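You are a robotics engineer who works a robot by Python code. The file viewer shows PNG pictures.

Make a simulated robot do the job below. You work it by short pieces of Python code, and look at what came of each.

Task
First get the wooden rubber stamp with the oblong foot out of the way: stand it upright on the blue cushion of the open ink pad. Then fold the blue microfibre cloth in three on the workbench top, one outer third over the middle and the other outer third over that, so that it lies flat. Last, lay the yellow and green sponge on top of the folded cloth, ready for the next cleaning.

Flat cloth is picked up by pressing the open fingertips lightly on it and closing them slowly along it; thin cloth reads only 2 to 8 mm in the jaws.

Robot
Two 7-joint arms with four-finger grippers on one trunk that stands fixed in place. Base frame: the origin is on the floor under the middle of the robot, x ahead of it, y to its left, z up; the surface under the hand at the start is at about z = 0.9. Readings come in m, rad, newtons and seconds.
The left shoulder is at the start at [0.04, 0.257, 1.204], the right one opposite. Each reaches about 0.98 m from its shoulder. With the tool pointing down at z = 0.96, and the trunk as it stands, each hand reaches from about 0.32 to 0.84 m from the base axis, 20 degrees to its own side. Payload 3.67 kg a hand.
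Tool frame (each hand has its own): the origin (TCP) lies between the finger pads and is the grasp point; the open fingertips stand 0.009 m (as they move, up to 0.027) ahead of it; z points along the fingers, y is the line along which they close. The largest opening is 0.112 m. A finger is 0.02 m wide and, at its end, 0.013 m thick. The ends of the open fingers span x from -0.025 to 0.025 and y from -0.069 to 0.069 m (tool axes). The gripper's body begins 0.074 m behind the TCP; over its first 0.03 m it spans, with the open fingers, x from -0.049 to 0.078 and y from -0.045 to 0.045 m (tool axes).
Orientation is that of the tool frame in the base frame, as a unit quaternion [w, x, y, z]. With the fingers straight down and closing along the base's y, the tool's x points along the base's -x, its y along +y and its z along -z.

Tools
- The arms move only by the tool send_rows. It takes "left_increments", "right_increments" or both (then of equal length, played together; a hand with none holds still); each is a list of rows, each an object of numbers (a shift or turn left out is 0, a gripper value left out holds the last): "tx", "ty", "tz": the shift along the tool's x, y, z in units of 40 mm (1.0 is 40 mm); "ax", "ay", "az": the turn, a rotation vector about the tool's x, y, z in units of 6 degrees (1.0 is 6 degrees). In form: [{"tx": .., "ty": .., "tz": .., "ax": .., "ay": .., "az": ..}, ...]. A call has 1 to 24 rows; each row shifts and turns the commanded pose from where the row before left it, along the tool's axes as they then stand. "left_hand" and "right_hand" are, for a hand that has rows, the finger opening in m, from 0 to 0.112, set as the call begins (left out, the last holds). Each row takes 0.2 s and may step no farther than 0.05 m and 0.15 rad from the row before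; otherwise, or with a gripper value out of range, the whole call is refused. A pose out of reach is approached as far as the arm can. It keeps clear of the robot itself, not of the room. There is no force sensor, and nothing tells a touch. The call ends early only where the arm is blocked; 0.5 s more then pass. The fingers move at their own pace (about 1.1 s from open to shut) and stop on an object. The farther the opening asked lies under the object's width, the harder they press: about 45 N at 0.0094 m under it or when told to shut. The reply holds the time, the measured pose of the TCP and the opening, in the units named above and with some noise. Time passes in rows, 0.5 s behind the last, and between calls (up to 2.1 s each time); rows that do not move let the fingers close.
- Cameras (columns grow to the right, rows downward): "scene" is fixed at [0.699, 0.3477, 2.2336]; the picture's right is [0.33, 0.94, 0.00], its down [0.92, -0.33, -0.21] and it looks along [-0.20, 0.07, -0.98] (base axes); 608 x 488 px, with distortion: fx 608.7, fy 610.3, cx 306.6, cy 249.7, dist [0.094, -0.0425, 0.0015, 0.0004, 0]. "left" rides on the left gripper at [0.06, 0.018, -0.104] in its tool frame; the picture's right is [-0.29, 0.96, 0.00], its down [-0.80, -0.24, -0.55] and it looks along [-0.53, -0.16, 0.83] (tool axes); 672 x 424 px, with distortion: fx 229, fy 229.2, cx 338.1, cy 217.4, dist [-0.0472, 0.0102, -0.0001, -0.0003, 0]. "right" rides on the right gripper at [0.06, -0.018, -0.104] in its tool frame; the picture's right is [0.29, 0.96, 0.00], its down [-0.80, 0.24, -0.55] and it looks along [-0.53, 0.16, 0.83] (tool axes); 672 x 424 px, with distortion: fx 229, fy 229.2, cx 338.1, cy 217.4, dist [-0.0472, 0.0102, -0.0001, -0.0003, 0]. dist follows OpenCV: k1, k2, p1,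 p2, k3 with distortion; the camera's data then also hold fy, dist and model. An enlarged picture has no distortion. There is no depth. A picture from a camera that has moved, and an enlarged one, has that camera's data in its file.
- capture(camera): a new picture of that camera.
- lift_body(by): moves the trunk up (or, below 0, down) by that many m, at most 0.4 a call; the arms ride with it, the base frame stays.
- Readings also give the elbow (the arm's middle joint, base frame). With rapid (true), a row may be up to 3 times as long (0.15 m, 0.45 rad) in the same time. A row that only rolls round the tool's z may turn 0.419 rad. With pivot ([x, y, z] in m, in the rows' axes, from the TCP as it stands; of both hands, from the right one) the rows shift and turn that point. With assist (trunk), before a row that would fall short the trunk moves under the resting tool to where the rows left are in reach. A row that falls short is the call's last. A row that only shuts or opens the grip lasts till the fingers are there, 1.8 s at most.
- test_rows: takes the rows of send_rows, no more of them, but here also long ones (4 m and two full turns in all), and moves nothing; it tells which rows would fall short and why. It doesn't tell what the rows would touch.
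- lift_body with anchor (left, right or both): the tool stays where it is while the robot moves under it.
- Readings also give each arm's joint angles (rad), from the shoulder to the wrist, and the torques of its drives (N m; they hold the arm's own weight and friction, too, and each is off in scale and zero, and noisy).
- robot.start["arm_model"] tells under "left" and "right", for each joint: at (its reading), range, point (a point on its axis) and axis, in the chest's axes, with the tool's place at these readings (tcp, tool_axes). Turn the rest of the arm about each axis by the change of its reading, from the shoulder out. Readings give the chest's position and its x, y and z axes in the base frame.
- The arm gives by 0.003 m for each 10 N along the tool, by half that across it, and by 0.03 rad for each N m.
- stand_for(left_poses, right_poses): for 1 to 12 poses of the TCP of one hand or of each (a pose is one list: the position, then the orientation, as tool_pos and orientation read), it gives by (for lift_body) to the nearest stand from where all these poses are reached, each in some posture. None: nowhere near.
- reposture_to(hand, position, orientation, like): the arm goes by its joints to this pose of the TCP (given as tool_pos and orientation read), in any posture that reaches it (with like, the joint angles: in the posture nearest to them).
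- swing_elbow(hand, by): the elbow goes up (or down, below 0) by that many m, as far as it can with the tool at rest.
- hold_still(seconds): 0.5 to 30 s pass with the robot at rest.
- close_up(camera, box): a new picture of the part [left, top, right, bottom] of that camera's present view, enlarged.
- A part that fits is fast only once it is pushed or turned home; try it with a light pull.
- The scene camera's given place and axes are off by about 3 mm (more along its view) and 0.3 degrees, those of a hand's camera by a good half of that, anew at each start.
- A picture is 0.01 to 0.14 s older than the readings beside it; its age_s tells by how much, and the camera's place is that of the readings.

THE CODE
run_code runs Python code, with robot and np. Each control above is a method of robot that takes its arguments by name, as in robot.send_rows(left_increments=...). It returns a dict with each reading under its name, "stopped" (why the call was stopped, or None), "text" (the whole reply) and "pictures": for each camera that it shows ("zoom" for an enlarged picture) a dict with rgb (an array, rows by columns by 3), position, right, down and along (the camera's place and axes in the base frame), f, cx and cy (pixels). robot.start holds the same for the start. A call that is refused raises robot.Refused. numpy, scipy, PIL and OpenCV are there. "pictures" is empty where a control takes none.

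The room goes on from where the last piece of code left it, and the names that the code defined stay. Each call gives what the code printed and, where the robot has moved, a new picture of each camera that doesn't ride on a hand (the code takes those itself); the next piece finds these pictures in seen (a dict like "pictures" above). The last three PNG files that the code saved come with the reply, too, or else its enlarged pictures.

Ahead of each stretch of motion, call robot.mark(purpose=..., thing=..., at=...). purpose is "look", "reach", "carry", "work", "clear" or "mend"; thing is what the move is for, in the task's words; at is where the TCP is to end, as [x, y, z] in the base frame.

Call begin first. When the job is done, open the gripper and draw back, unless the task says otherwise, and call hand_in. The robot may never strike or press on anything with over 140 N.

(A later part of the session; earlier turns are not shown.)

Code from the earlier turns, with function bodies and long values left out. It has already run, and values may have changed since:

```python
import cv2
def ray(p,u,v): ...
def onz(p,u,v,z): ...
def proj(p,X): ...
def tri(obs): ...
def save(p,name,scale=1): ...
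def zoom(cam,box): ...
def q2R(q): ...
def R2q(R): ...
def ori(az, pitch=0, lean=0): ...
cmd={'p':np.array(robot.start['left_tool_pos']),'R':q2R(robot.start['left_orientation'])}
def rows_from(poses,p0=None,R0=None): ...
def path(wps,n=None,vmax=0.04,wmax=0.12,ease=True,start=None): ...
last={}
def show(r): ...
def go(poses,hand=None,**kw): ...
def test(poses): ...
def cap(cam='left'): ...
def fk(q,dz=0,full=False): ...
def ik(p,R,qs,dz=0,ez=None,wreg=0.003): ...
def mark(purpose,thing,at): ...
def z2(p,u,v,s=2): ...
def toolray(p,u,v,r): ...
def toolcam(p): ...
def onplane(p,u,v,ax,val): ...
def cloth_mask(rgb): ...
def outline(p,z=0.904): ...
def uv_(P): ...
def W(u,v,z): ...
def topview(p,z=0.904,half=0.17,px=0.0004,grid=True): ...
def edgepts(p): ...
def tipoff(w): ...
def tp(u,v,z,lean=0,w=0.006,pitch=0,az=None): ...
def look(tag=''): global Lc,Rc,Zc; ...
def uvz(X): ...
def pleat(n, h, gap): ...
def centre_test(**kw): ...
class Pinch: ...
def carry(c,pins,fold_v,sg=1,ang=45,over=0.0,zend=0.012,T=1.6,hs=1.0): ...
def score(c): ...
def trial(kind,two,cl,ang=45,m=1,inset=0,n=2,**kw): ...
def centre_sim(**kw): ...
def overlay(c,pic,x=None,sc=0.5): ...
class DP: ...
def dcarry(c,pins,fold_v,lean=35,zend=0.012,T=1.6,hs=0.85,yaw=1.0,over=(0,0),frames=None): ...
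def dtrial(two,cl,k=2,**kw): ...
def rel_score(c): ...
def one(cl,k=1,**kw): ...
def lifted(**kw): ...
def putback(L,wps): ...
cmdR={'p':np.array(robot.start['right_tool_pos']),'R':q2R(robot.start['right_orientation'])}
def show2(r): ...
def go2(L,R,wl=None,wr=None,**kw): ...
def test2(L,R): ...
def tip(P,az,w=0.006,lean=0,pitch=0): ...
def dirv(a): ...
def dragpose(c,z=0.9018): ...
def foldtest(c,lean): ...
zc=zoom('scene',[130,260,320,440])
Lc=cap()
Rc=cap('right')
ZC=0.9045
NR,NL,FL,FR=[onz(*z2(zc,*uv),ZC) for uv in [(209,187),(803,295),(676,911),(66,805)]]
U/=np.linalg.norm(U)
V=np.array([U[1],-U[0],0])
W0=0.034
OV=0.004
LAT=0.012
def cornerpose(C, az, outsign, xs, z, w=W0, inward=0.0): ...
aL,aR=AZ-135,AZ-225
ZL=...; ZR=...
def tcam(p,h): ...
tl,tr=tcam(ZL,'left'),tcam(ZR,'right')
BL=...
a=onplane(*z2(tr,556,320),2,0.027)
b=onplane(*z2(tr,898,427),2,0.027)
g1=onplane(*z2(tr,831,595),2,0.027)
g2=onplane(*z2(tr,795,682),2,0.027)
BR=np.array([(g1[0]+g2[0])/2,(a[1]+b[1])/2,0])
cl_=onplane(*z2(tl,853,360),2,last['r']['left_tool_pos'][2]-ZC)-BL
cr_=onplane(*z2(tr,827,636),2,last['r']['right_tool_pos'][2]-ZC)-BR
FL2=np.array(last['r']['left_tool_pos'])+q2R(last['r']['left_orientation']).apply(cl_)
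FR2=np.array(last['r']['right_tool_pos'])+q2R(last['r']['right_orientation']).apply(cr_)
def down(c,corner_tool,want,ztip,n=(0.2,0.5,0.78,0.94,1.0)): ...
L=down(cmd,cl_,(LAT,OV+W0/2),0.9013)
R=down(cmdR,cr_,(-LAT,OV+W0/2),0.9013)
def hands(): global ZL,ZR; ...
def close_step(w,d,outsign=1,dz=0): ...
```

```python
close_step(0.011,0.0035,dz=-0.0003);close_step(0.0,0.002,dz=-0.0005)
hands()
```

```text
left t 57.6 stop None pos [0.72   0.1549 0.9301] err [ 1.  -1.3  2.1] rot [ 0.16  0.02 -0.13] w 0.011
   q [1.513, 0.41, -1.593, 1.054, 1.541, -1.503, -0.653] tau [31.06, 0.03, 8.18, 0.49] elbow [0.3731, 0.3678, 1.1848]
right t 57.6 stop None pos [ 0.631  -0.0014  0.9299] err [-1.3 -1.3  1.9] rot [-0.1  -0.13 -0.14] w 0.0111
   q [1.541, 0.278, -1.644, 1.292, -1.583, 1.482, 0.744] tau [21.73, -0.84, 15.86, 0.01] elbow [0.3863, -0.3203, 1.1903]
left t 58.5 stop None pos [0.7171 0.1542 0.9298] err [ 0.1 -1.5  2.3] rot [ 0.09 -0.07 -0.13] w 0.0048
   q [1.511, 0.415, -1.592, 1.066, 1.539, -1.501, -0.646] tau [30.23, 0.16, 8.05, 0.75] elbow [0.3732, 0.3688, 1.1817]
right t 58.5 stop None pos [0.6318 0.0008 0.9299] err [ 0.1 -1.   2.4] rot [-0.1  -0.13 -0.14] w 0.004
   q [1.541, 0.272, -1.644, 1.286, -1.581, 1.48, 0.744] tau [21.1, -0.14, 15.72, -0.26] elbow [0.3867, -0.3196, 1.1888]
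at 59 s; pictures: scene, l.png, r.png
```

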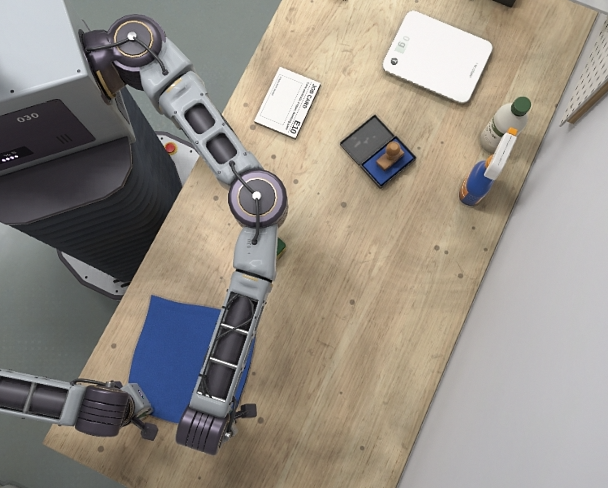

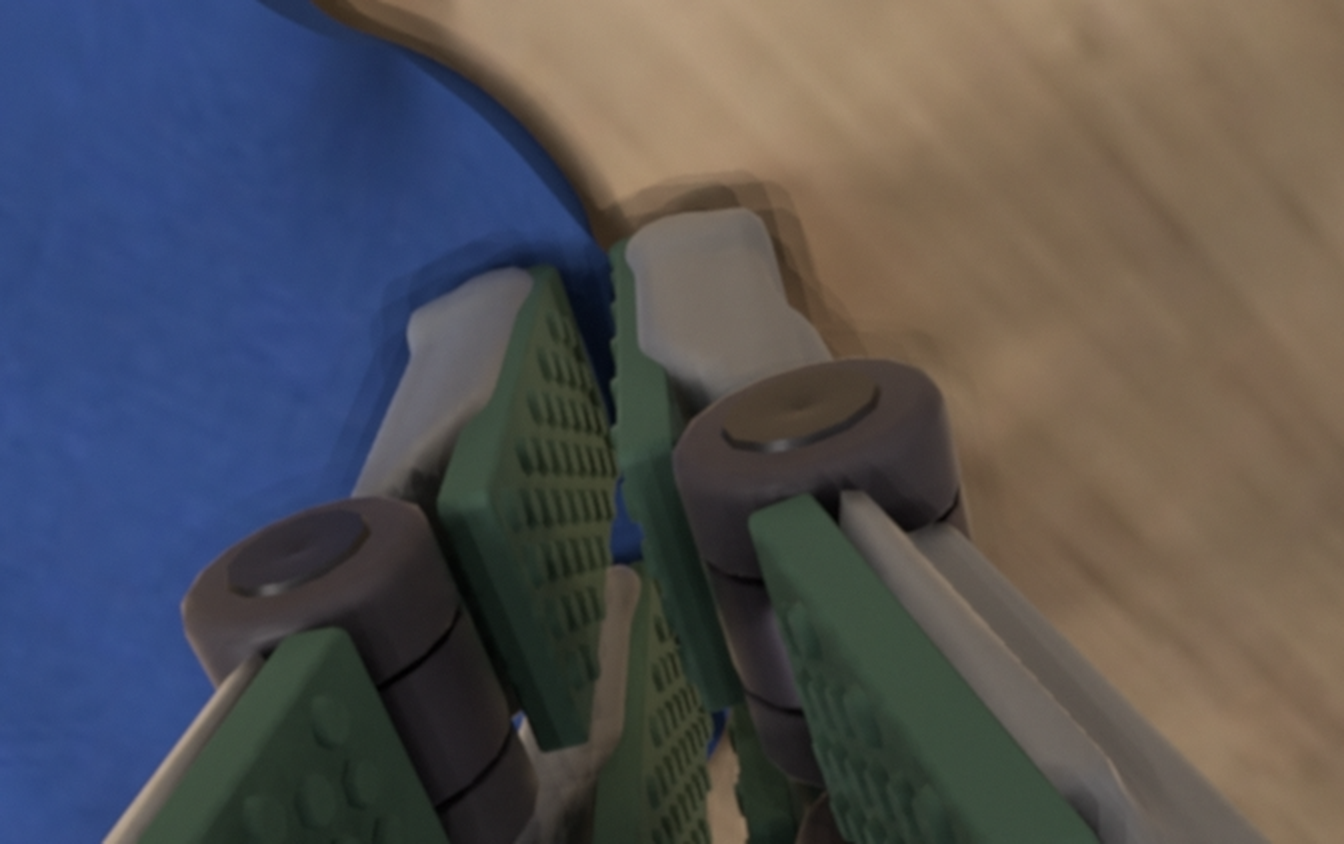

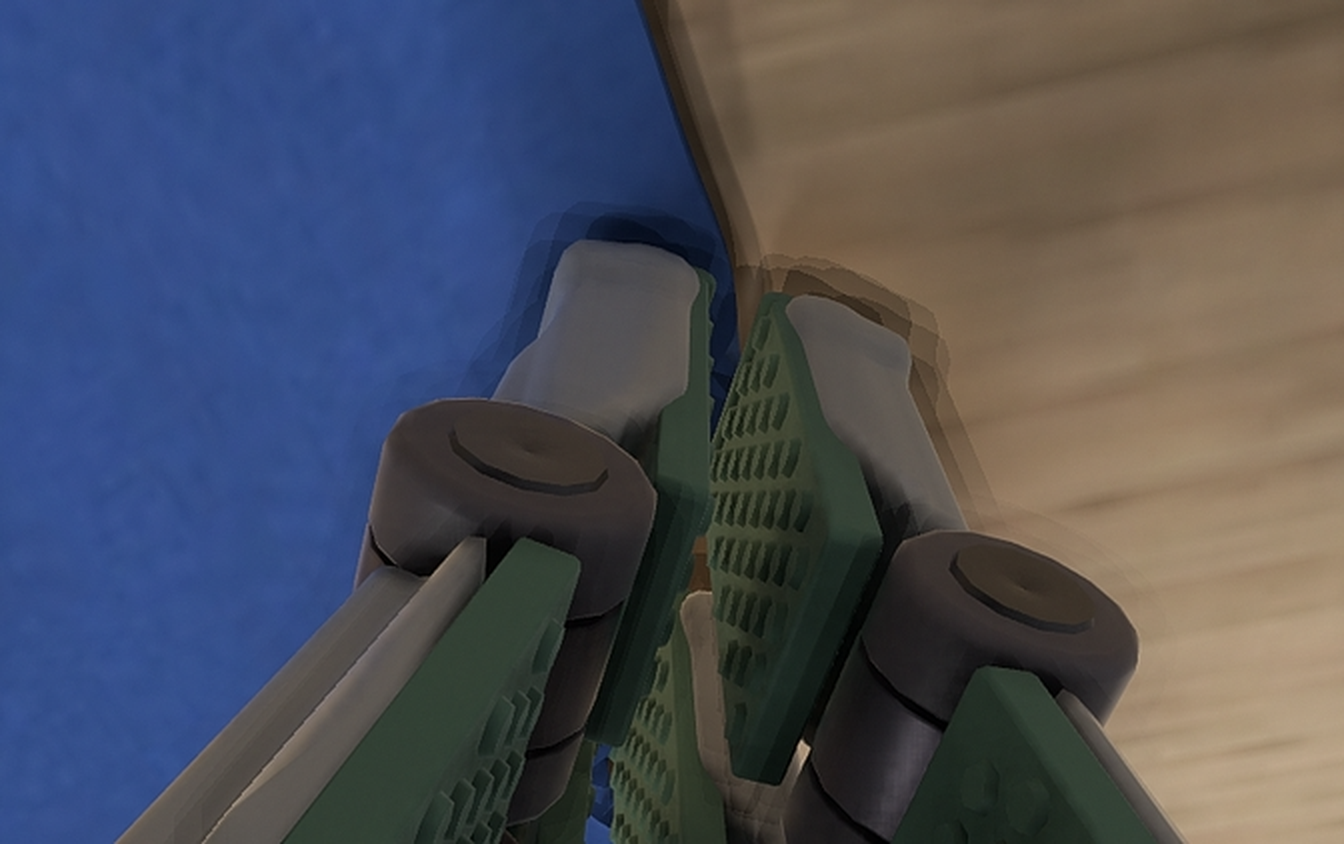

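```python
TO=tipoff(0.0045)
def mkfold(sg,travel,zend,hs,lean,spread=0.0015):
    # sg: -1 folds toward -V.  returns f(t)->(left pose, right pose)
    info=[]
    for c,side,xs,az0 in ((cmd,1,XS[0],AZS[0]),(cmdR,-1,XS[1],AZS[1])):
        o=c['p']+c['R'].apply([xs,0,TO]);o[2]=0.9037;info.append((o,side,xs,az0))
    def f(t):
        out=[]
        for o,side,xs,az0 in info:
            P=o+sg*V*travel*(1-np.cos(np.pi*t))/2+side*U*spread*min(1,3*t);P[2]+=hs*np.sin(np.pi*t)+(zend-o[2])*t
            R=ori(az0+sg*side*90*t,0,-sg*lean*t)
            out.append((P-R.apply([xs,0,TO]),R))
        return out
    return f
XS=(LAT,-LAT);AZS=(aL,aR)
F=mkfold(-1,0.104,0.921,0.042,30)
for t in (0,0.25,0.5,0.75,1): print(t,[uvz(p+R.apply([xs,0,TO])) for (p,R),xs in zip(F(t),XS)],F(t)[0][1].apply([0,0,1]),F(t)[1][1].apply([0,0,1]))
def seg(F,ts): P=[F(t) for t in ts];return [p[0] for p in P],[p[1] for p in P]
test2(*seg(F,np.linspace(0.1,1,10)))
L,R=seg(F,[0.03,0.09,0.16,0.23,0.29,0.33])
mark('work','blue microfibre cloth',F(1)[0][0])
go2(L,R)
def look2():
    global Lc,Rc,Zc
    Lc=cap();Rc=cap('right');save(Lc,'l.png',2);save(Rc,'r.png',2)
    Zc=zoom('scene',[105,280,290,445]);save(topview(Zc),'top.png')
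look2()
```

```text
0 [array([0.0941, 0.1007, 0.9037]), array([-0.0988,  0.1018,  0.9037])] [ 0.  0. -1.] [ 0.  0. -1.]
0.25 [array([0.0953, 0.0855, 0.9377]), array([-0.0999,  0.0865,  0.9377])] [ 0.1296 -0.0155 -0.9914] [ 0.0806 -0.1026 -0.9914]
0.5 [array([0.0956, 0.0487, 0.9544]), array([-0.1003,  0.0498,  0.9544])] [ 0.2256 -0.1268 -0.9659] [ 0.2256 -0.1268 -0.9659]
0.75 [array([0.0956, 0.012 , 0.9464]), array([-0.1003,  0.013 ,  0.9464])] [ 0.2364 -0.3009 -0.9239] [ 0.38   -0.0456 -0.9239]
1 [array([ 0.0956, -0.0033,  0.921 ]), array([-0.1003, -0.0022,  0.921 ])] [ 0.1349 -0.4814 -0.866 ] [ 0.4814  0.1349 -0.866 ]
every row is in reach
left t 60.8 stop None pos [0.6867 0.1716 0.9708] err [1.5 1.1 0.6] rot [0.03 0.34 0.1 ] w 0.0043
   q [1.571, 0.644, -1.592, 1.44, 1.482, -1.403, -1.011] tau [30.06, 0.72, 10.87, -0.38] elbow [0.3427, 0.4434, 1.1996]
right t 60.8 stop None pos [0.6012 0.0213 0.9725] err [-1.4 -0.1  2.3] rot [-0.09  0.11 -0.17] w 0.0033
   q [1.642, 0.244, -1.679, 1.438, -1.653, 1.555, 0.407] tau [21.31, 0.02, 16.85, -0.67] elbow [0.389, -0.3125, 1.2263]
at 61 s; pictures: scene, l.png, r.png, top.png
```

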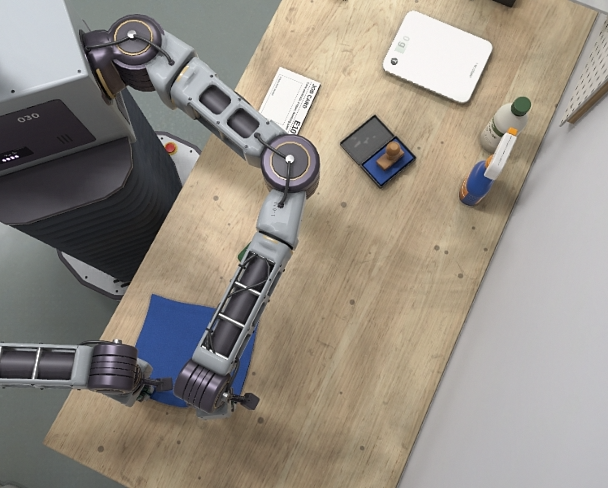

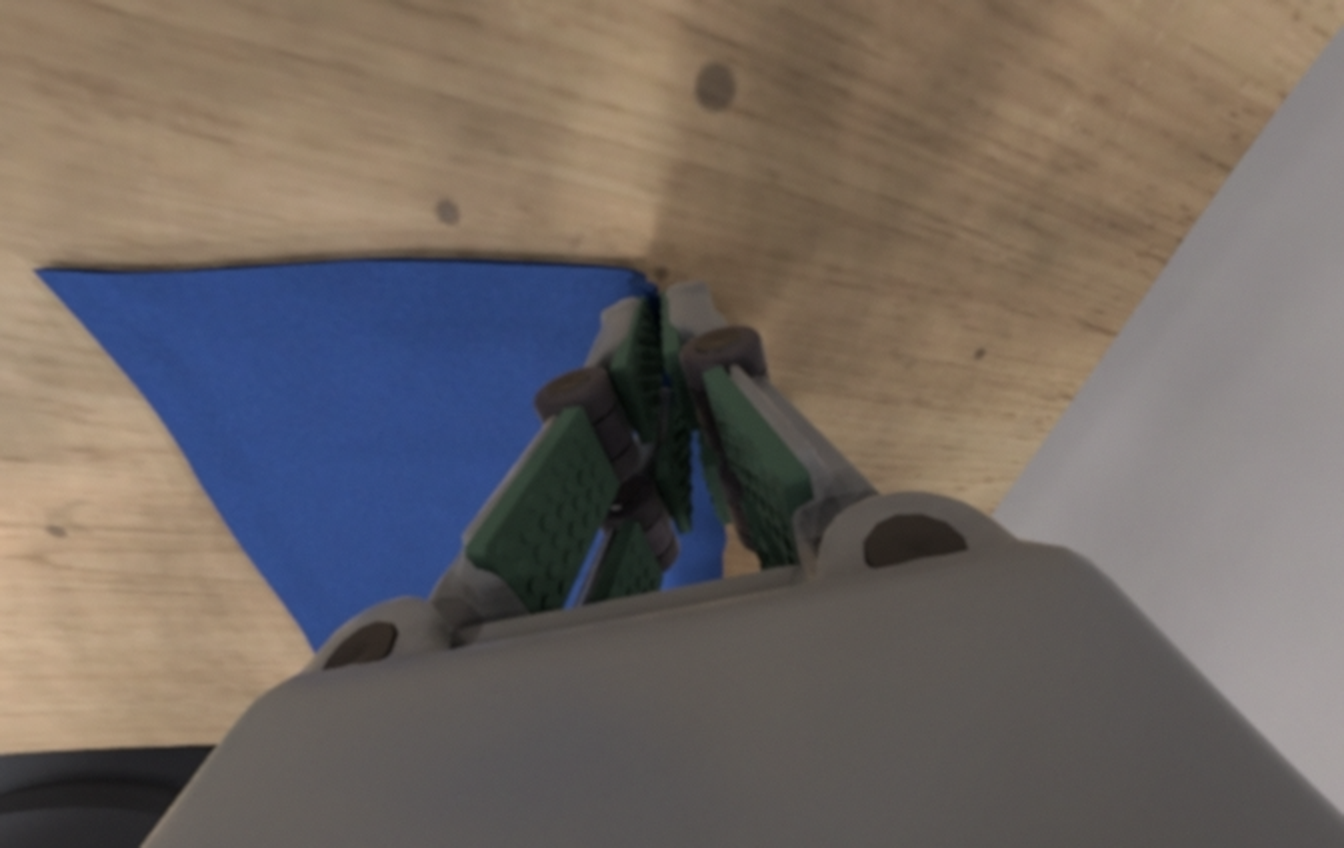

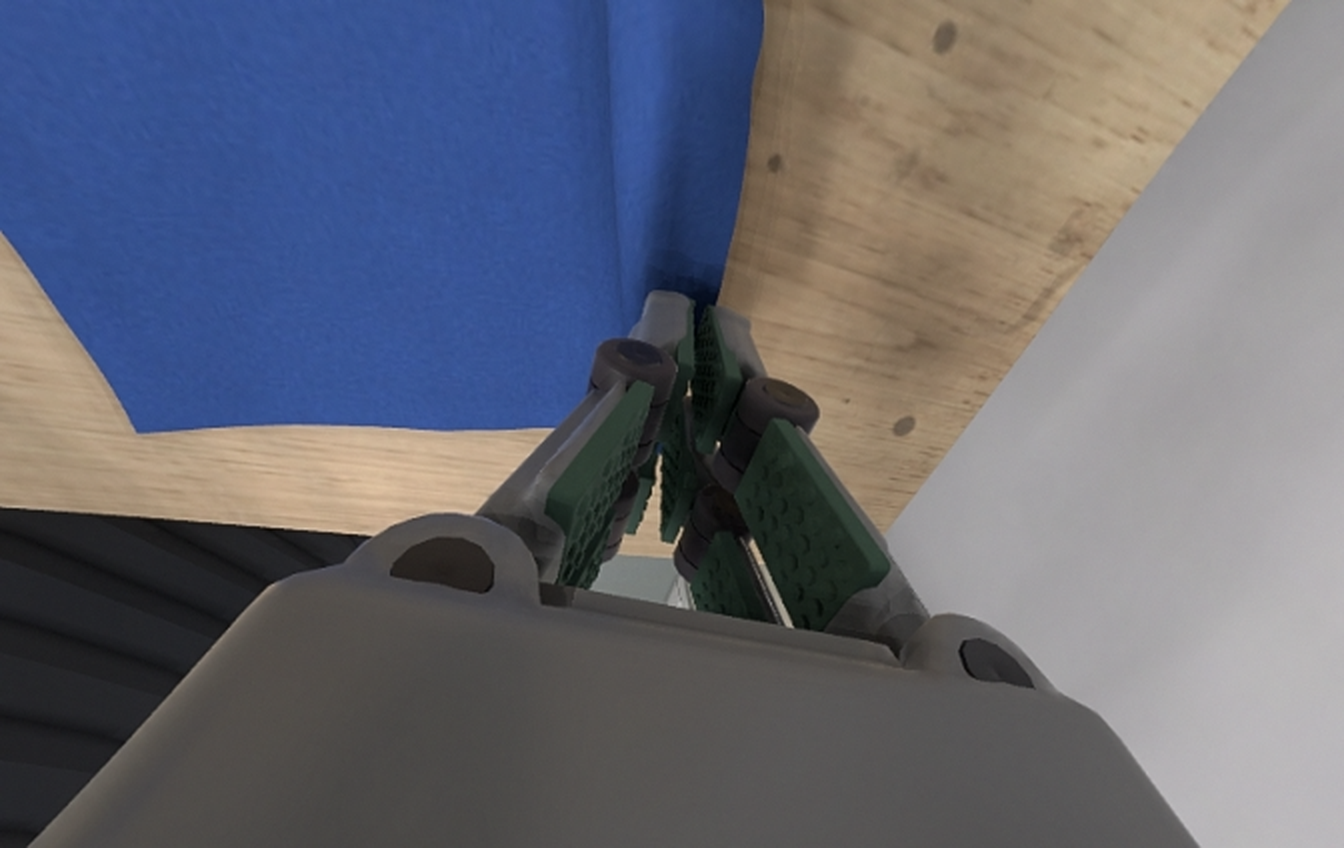

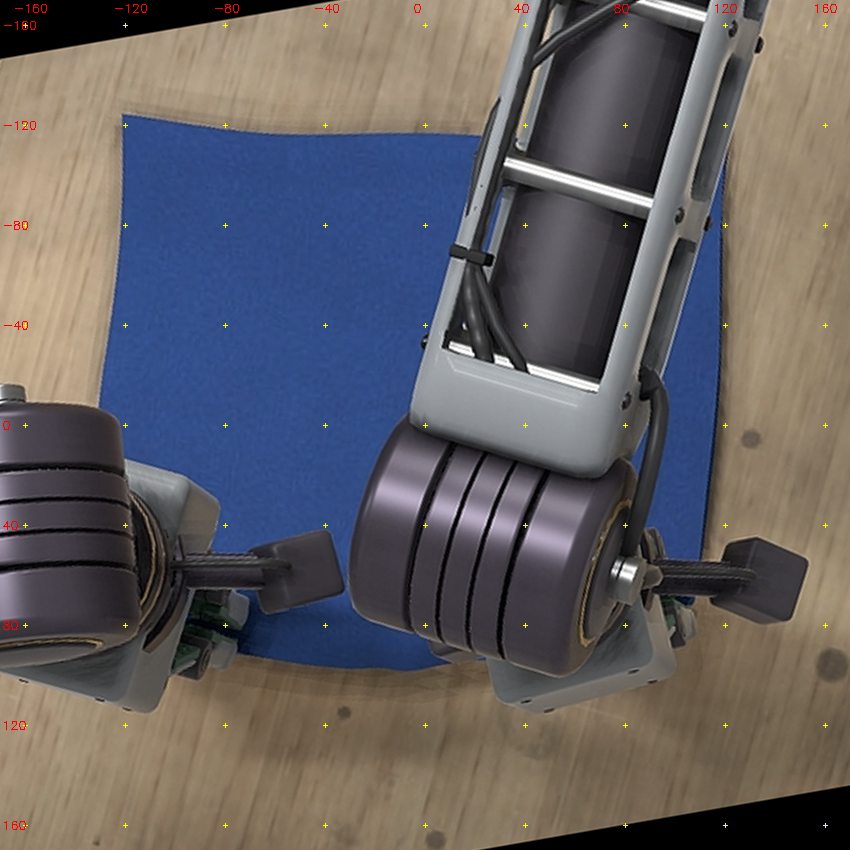

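```python
zE=zoom('scene',[140,380,230,430]);save(zE,'z1.png',2)
zE2=zoom('right',[280,0,420,170]);save(zE2,'z2.png',2)
def bdry(p,axis,rng,flip=False):
    a=cv2.GaussianBlur(p['rgb'].astype(np.float32),(0,0),1.2);g=a[...,2]-a[...,0]-12;out=[]
    for k in rng:
        row=g[k] if axis==0 else g[:,k];i=np.where((row[:-1]>0)&(row[1:]<=0))[0]
        if len(i): out.append((i[-1],k) if axis==0 else (k,i[-1]))
    return out
e1=bdry(zE,1,range(80,380,6));e2=bdry(zE2,0,range(2,370,25))
for q in e2:
    best=min((tri([(zE2,*q),(zE,*s)]) for s in e1),key=lambda x:x[1][0]);print(q,uvz(best[0]),round(best[1][0],4))
print([uvz(p+R.apply([xs,0,TO])) for (p,R),xs in zip(F(0.33),XS)])
```

```text
(np.int64(412), 2) [-0.0005  0.0958  0.9397] 0.0002
(np.int64(413), 27) [-0.004   0.0953  0.9425] 0.0001
(np.int64(411), 52) [-0.0075  0.0947  0.9444] 0.0002
(np.int64(405), 77) [-0.0112  0.0944  0.9441] 0.0
(np.int64(399), 102) [-0.015   0.0943  0.9426] 0.0002
(np.int64(396), 127) [-0.0189  0.0947  0.941 ] 0.0003
(np.int64(395), 152) [-0.0227  0.0947  0.9416] 0.0
(np.int64(393), 177) [-0.0267  0.0946  0.9416] 0.0003
(np.int64(389), 202) [-0.0313  0.0936  0.9446] 0.0002
(np.int64(386), 227) [-0.0357  0.0936  0.9436] 0.0002
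(np.int64(382), 252) [-0.0403  0.0925  0.9466] 0.0002
(np.int64(377), 277) [-0.045   0.0922  0.9454] 0.0004
(np.int64(371), 302) [-0.0501  0.0909  0.9469] 0.0001
(np.int64(365), 327) [-0.0556  0.0898  0.9476] 0.0001
(np.int64(360), 352) [-0.0597  0.0889  0.9496] 0.0008
[array([0.0956, 0.0752, 0.9456]), array([-0.1003,  0.0762,  0.9456])]
at 61 s; pictures: z1.png, z2.png
```

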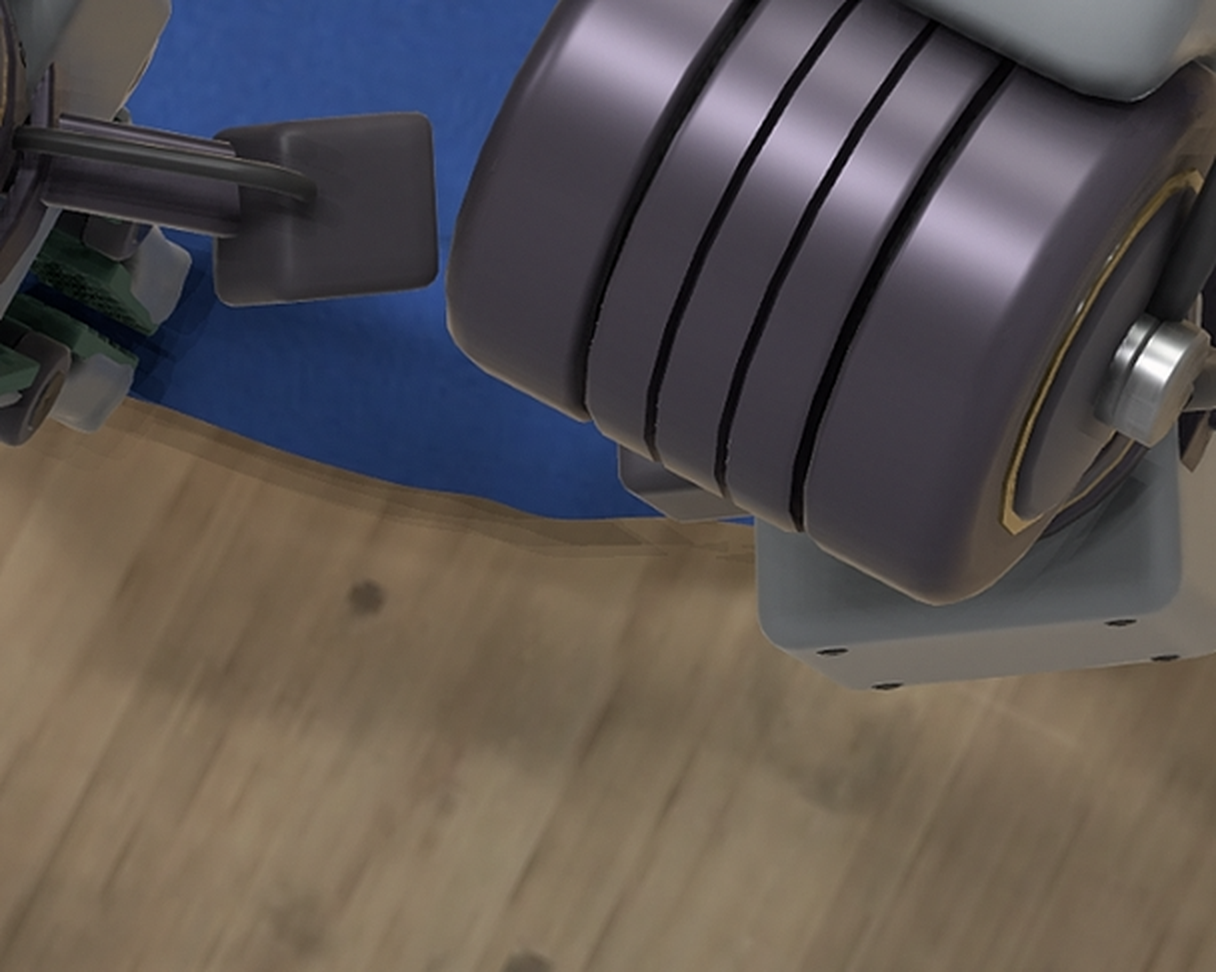

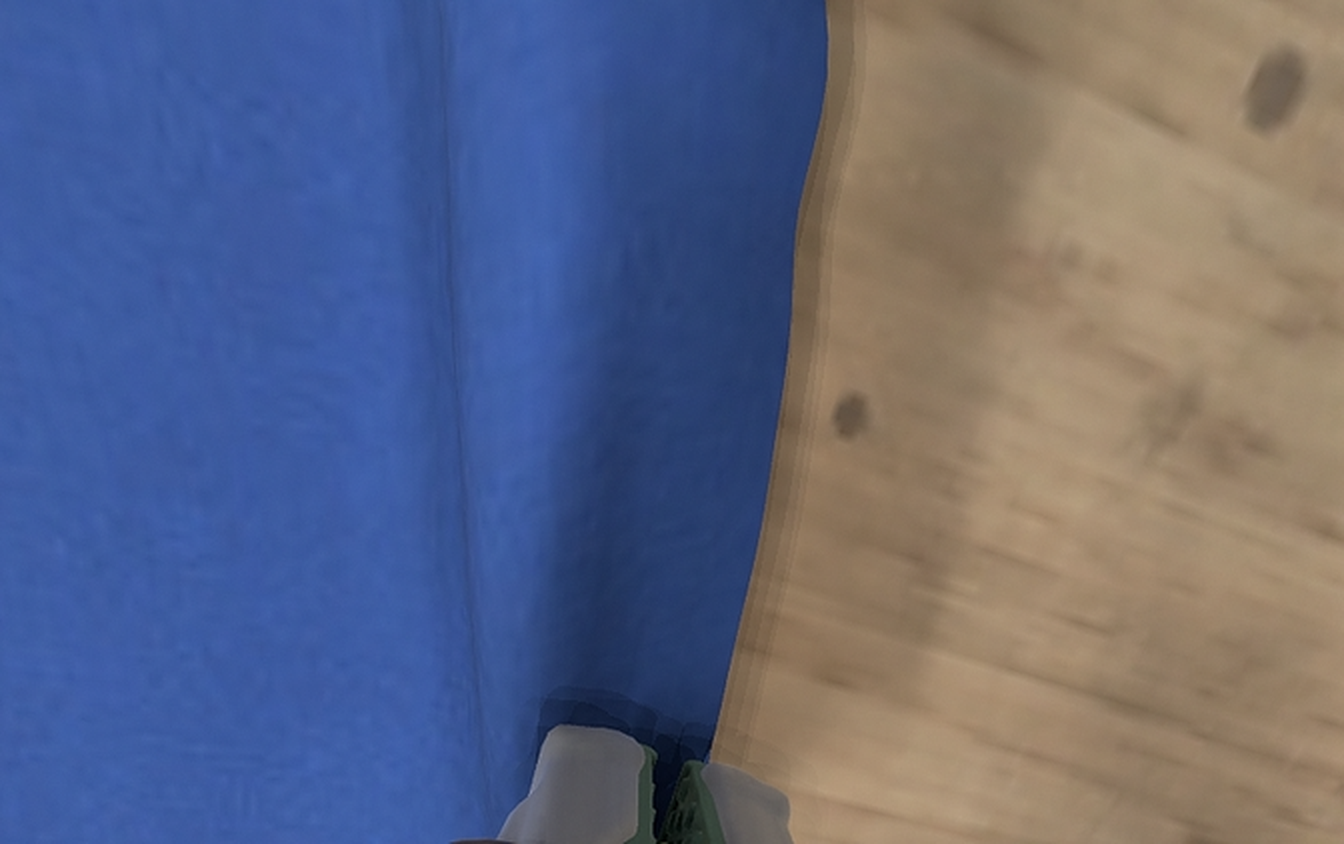

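```python
L,R=seg(F,[0.37,0.44,0.52,0.60,0.67,0.72,0.75])
go2(L,R)
look2()
```

```text
left t 63.5 stop None pos [0.6206 0.213  0.9699] err [-1.2  0.8  0.4] rot [-0.18  0.3   0.08] w 0.0041
   q [1.496, 1.0, -1.536, 1.778, 1.578, -1.161, -1.707] tau [24.47, 0.91, 11.24, 0.25] elbow [0.2591, 0.5333, 1.1873]
right t 63.5 stop None pos [0.5332 0.053  0.9702] err [-0.8 -0.8  0.7] rot [0.02 0.12 0.15] w 0.0033
   q [1.705, 0.3, -1.752, 1.82, -1.88, 1.431, 0.108] tau [18.55, 0.85, 17.49, -1.05] elbow [0.3826, -0.3287, 1.2433]
at 64 s; pictures: scene, l.png, r.png, top.png
```

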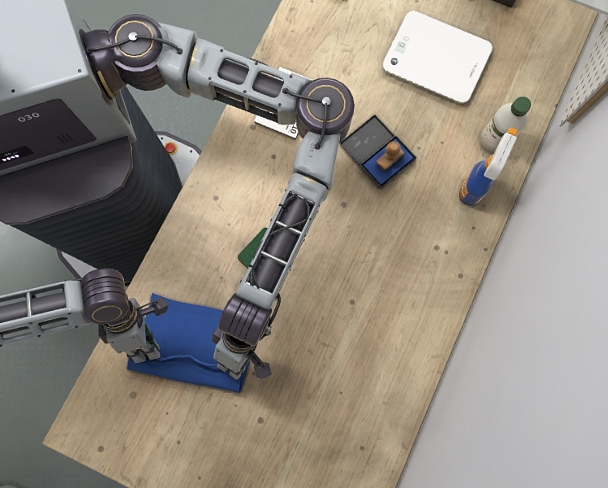

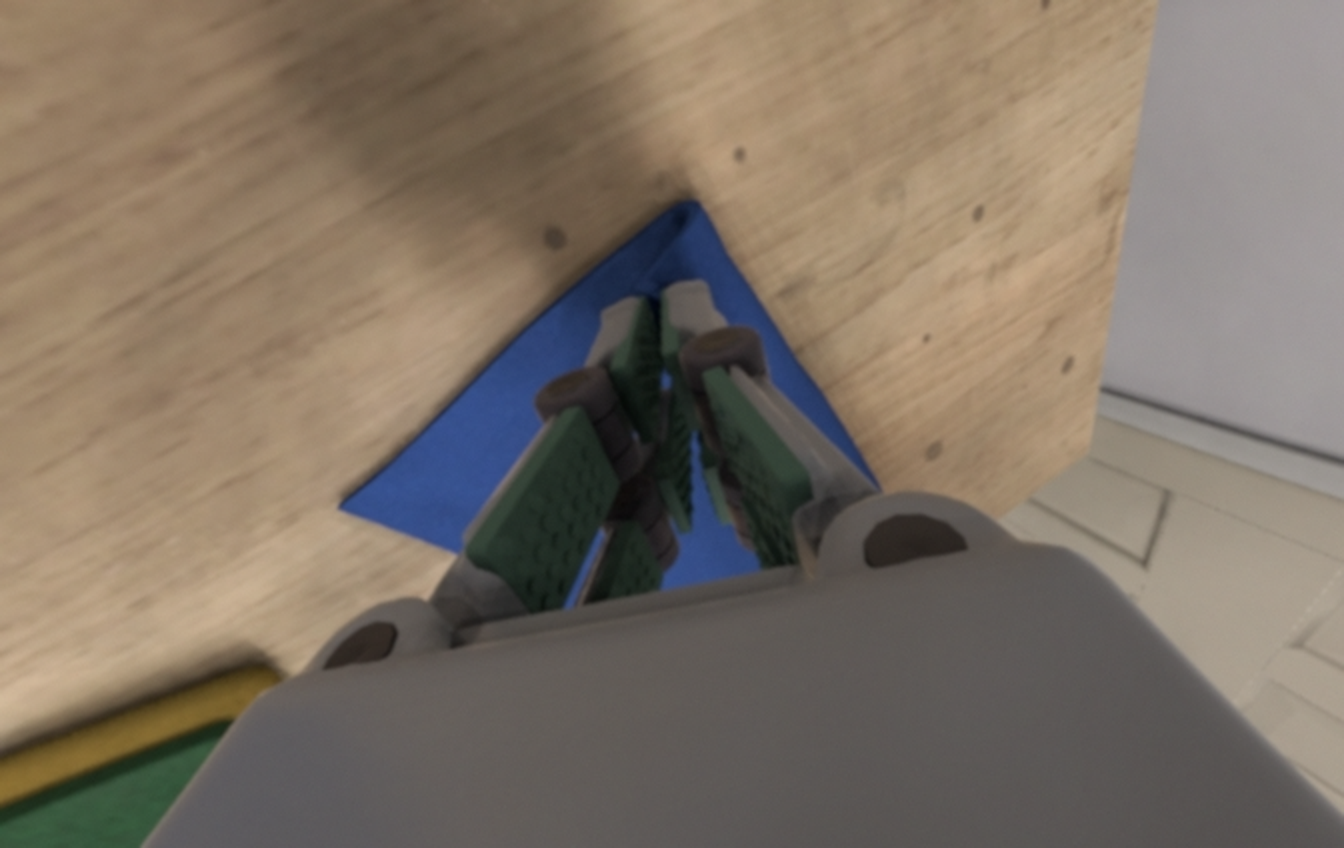

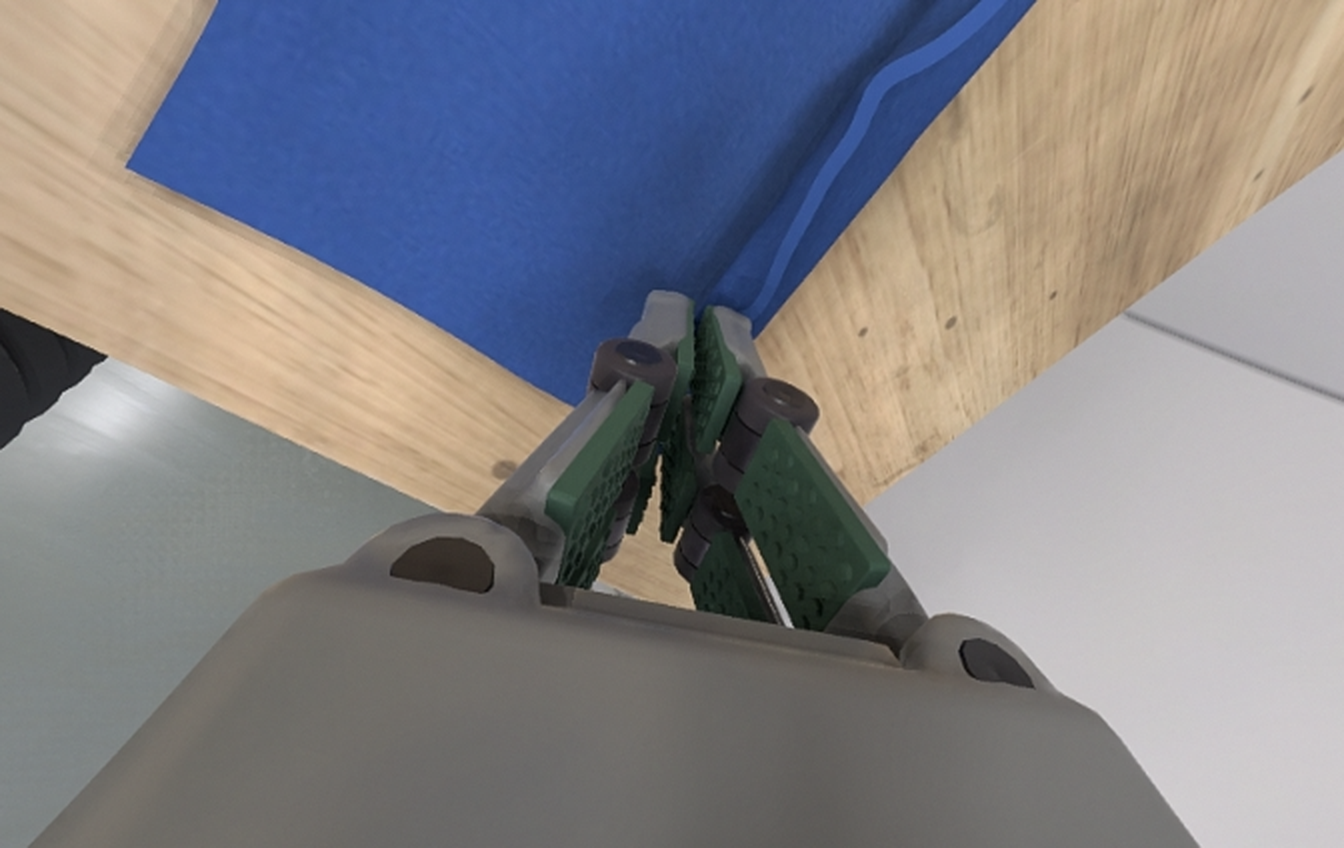

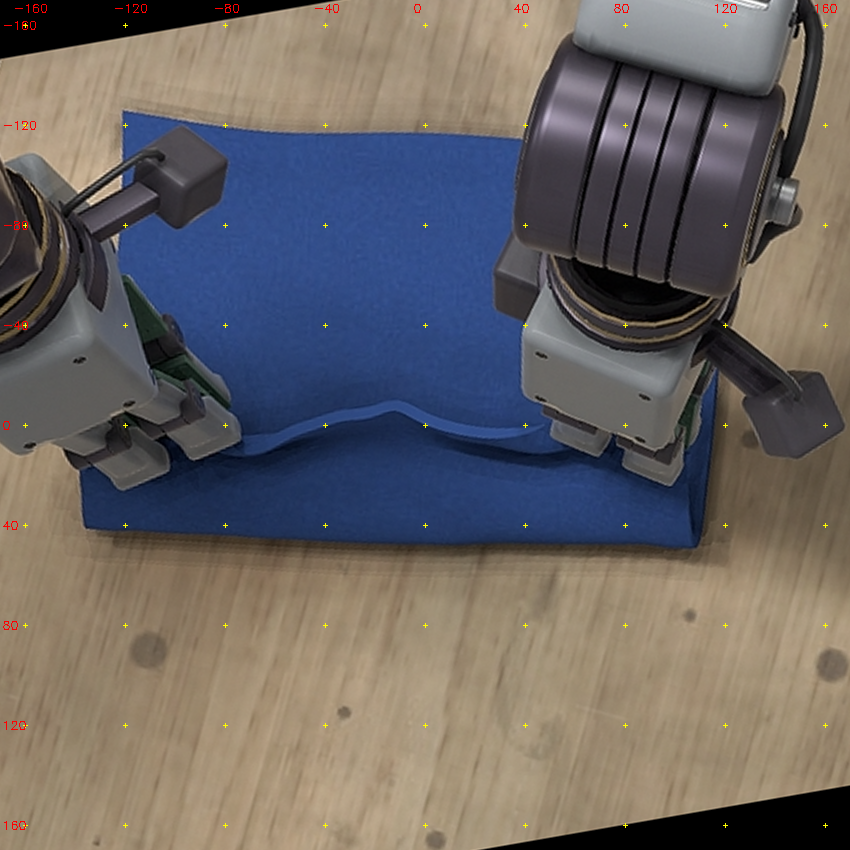

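```python
ts=[0.78,0.84,0.90,0.95,0.985,1.0]
L,R=seg(F,ts)
L=[(p+V*0.001*k,Rr) for (p,Rr),k in zip(L,np.linspace(0.2,1,6))];R=[(p-V*0.005*k,Rr) for (p,Rr),k in zip(R,np.linspace(0.2,1,6))]
go2(L,R)
look2()
```

```text
left t 65.3 stop None pos [0.6102 0.2277 0.9441] err [ 0.4 -0.1  1.4] rot [-0.22  0.09 -0.09] w 0.0041
   q [1.368, 1.058, -1.47, 1.705, 1.812, -1.1, -2.32] tau [24.79, 3.55, 11.02, 2.03] elbow [0.2368, 0.5483, 1.1679]
right t 65.3 stop None pos [0.5083 0.0581 0.9435] err [-0.8 -0.8  0.8] rot [ 0.16 -0.02 -0.21] w 0.0033
   q [1.7, 0.387, -1.847, 2.007, -2.103, 1.229, -0.075] tau [17.38, 0.69, 17.34, -0.66] elbow [0.3756, -0.3616, 1.2412]
at 65 s; pictures: scene, l.png, r.png, top.png
```

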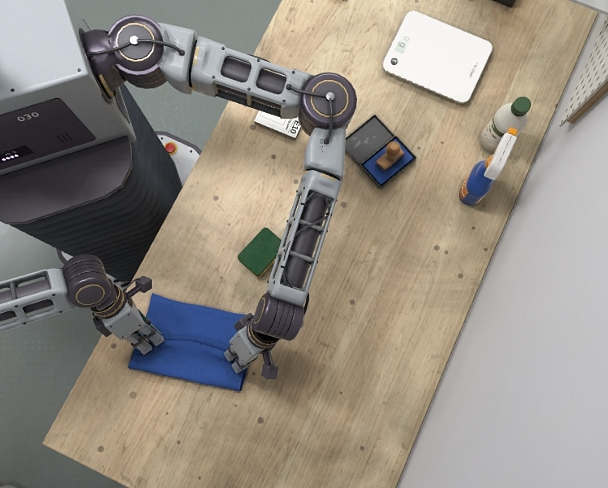

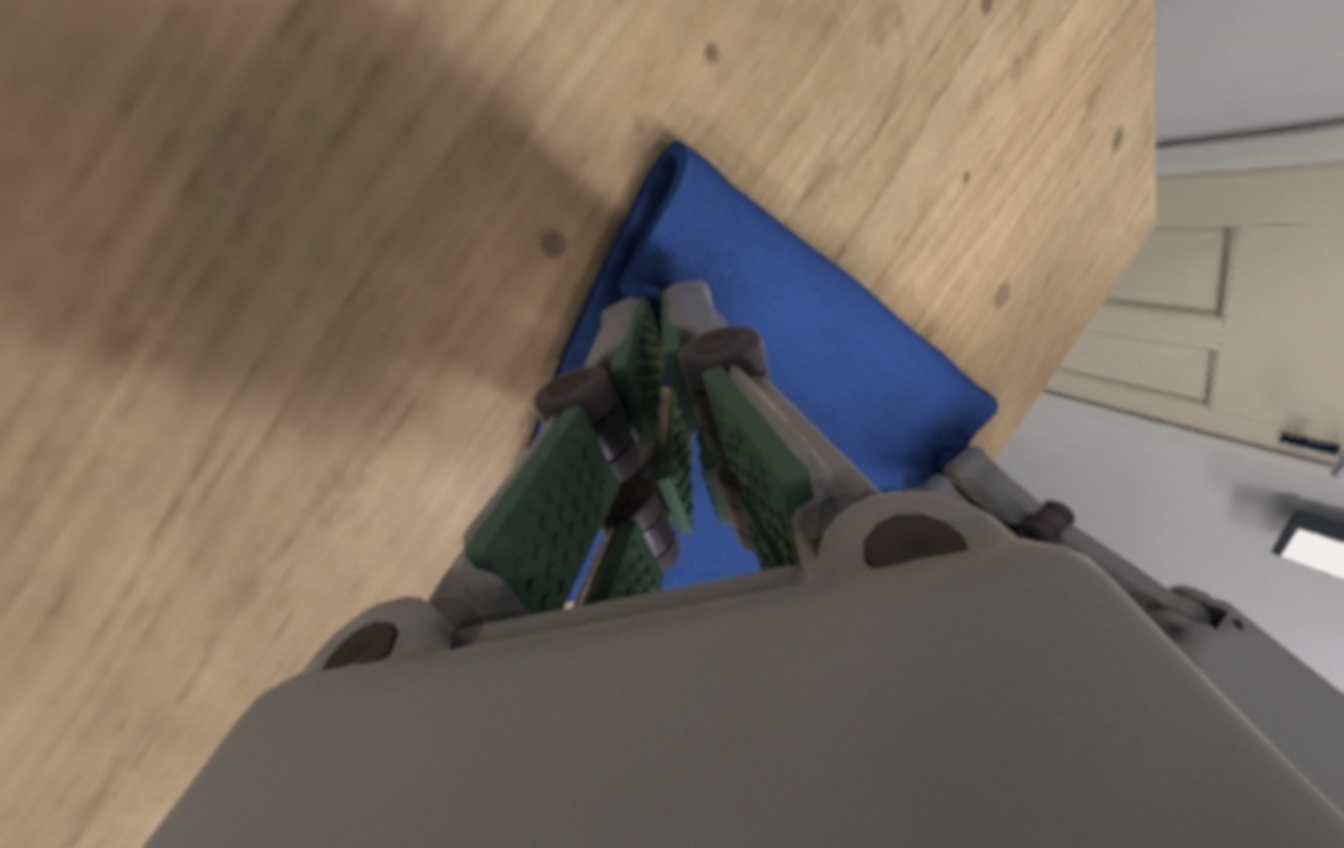

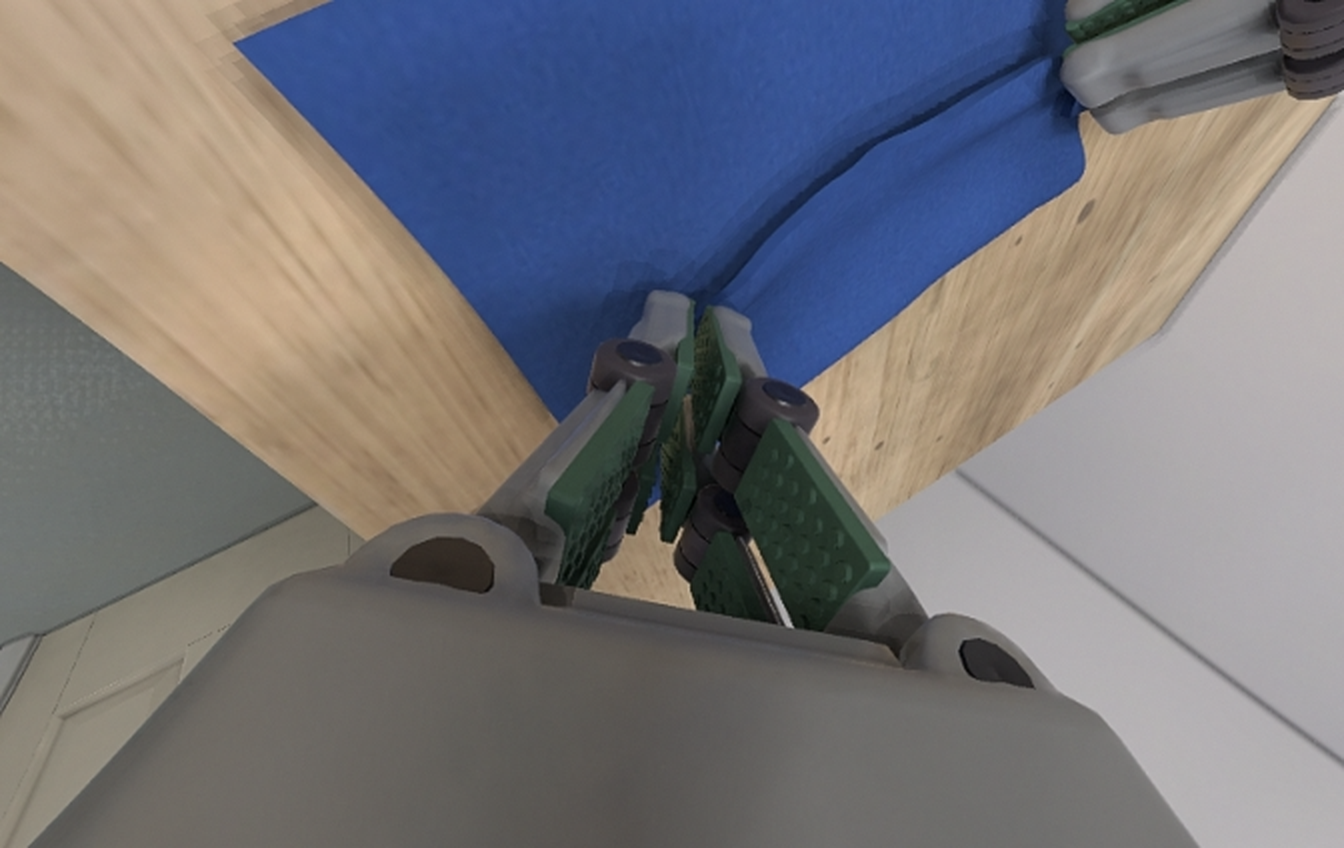

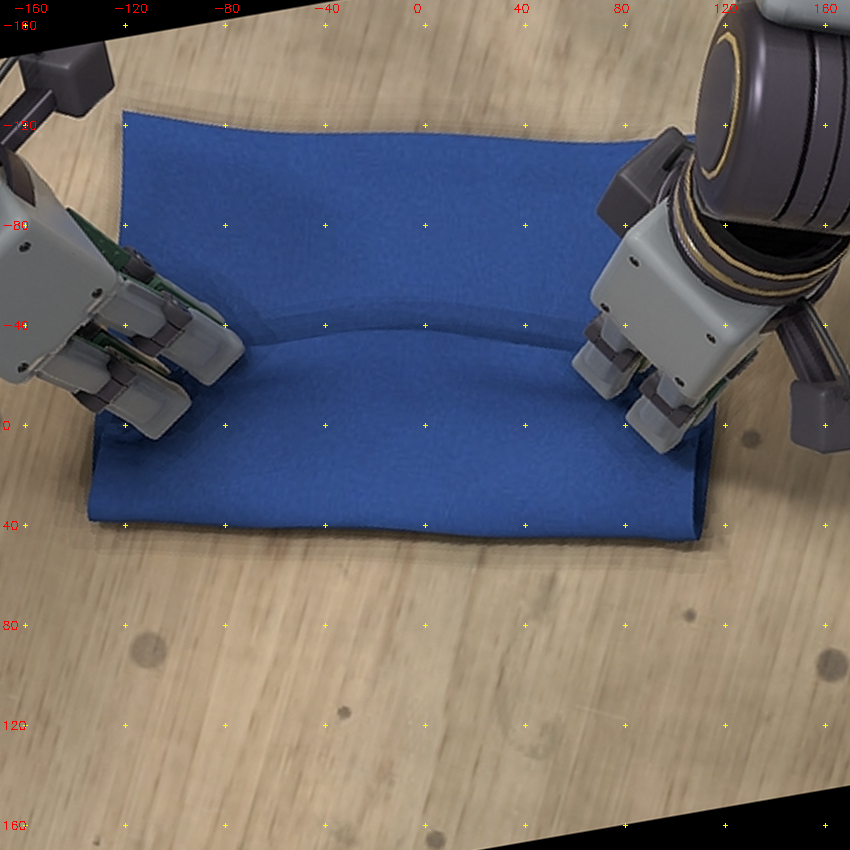

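```python
def release_path(c,sgn):
    d=c['R'].apply([0,sgn,0]);d[2]=0;d/=np.linalg.norm(d);p=c['p'].copy()
    return [(p+[0,0,0.001],c['R']),(p+d*0.003+[0,0,0.002],c['R']),(p+d*0.011+[0,0,0.004],c['R']),(p+d*0.021+[0,0,0.010],c['R']),(p+d*0.029+[0,0,0.020],c['R'])]
L=release_path(cmd,-1);R=release_path(cmdR,-1)
mark('clear','blue microfibre cloth',L[-1][0])
go2(L,R,wl=W0,wr=W0)
look2()
```

```text
left t 66.8 stop None pos [0.6036 0.2555 0.9648] err [ 1.6 -0.3  2.1] rot [-0.08  0.14  0.01] w 0.0338
   q [1.377, 1.121, -1.438, 1.721, 1.841, -1.148, -2.354] tau [23.87, 3.1, 11.2, 1.3] elbow [0.222, 0.5585, 1.1755]
right t 66.8 stop None pos [0.4797 0.0503 0.9639] err [-1.5 -0.7  1.2] rot [ 0.05  0.07 -0.16] w 0.0346
   q [1.73, 0.422, -1.822, 2.103, -2.082, 1.278, -0.038] tau [16.32, 0.02, 16.53, -0.72] elbow [0.3706, -0.37, 1.2525]
at 67 s; pictures: scene, l.png, r.png, top.png
```

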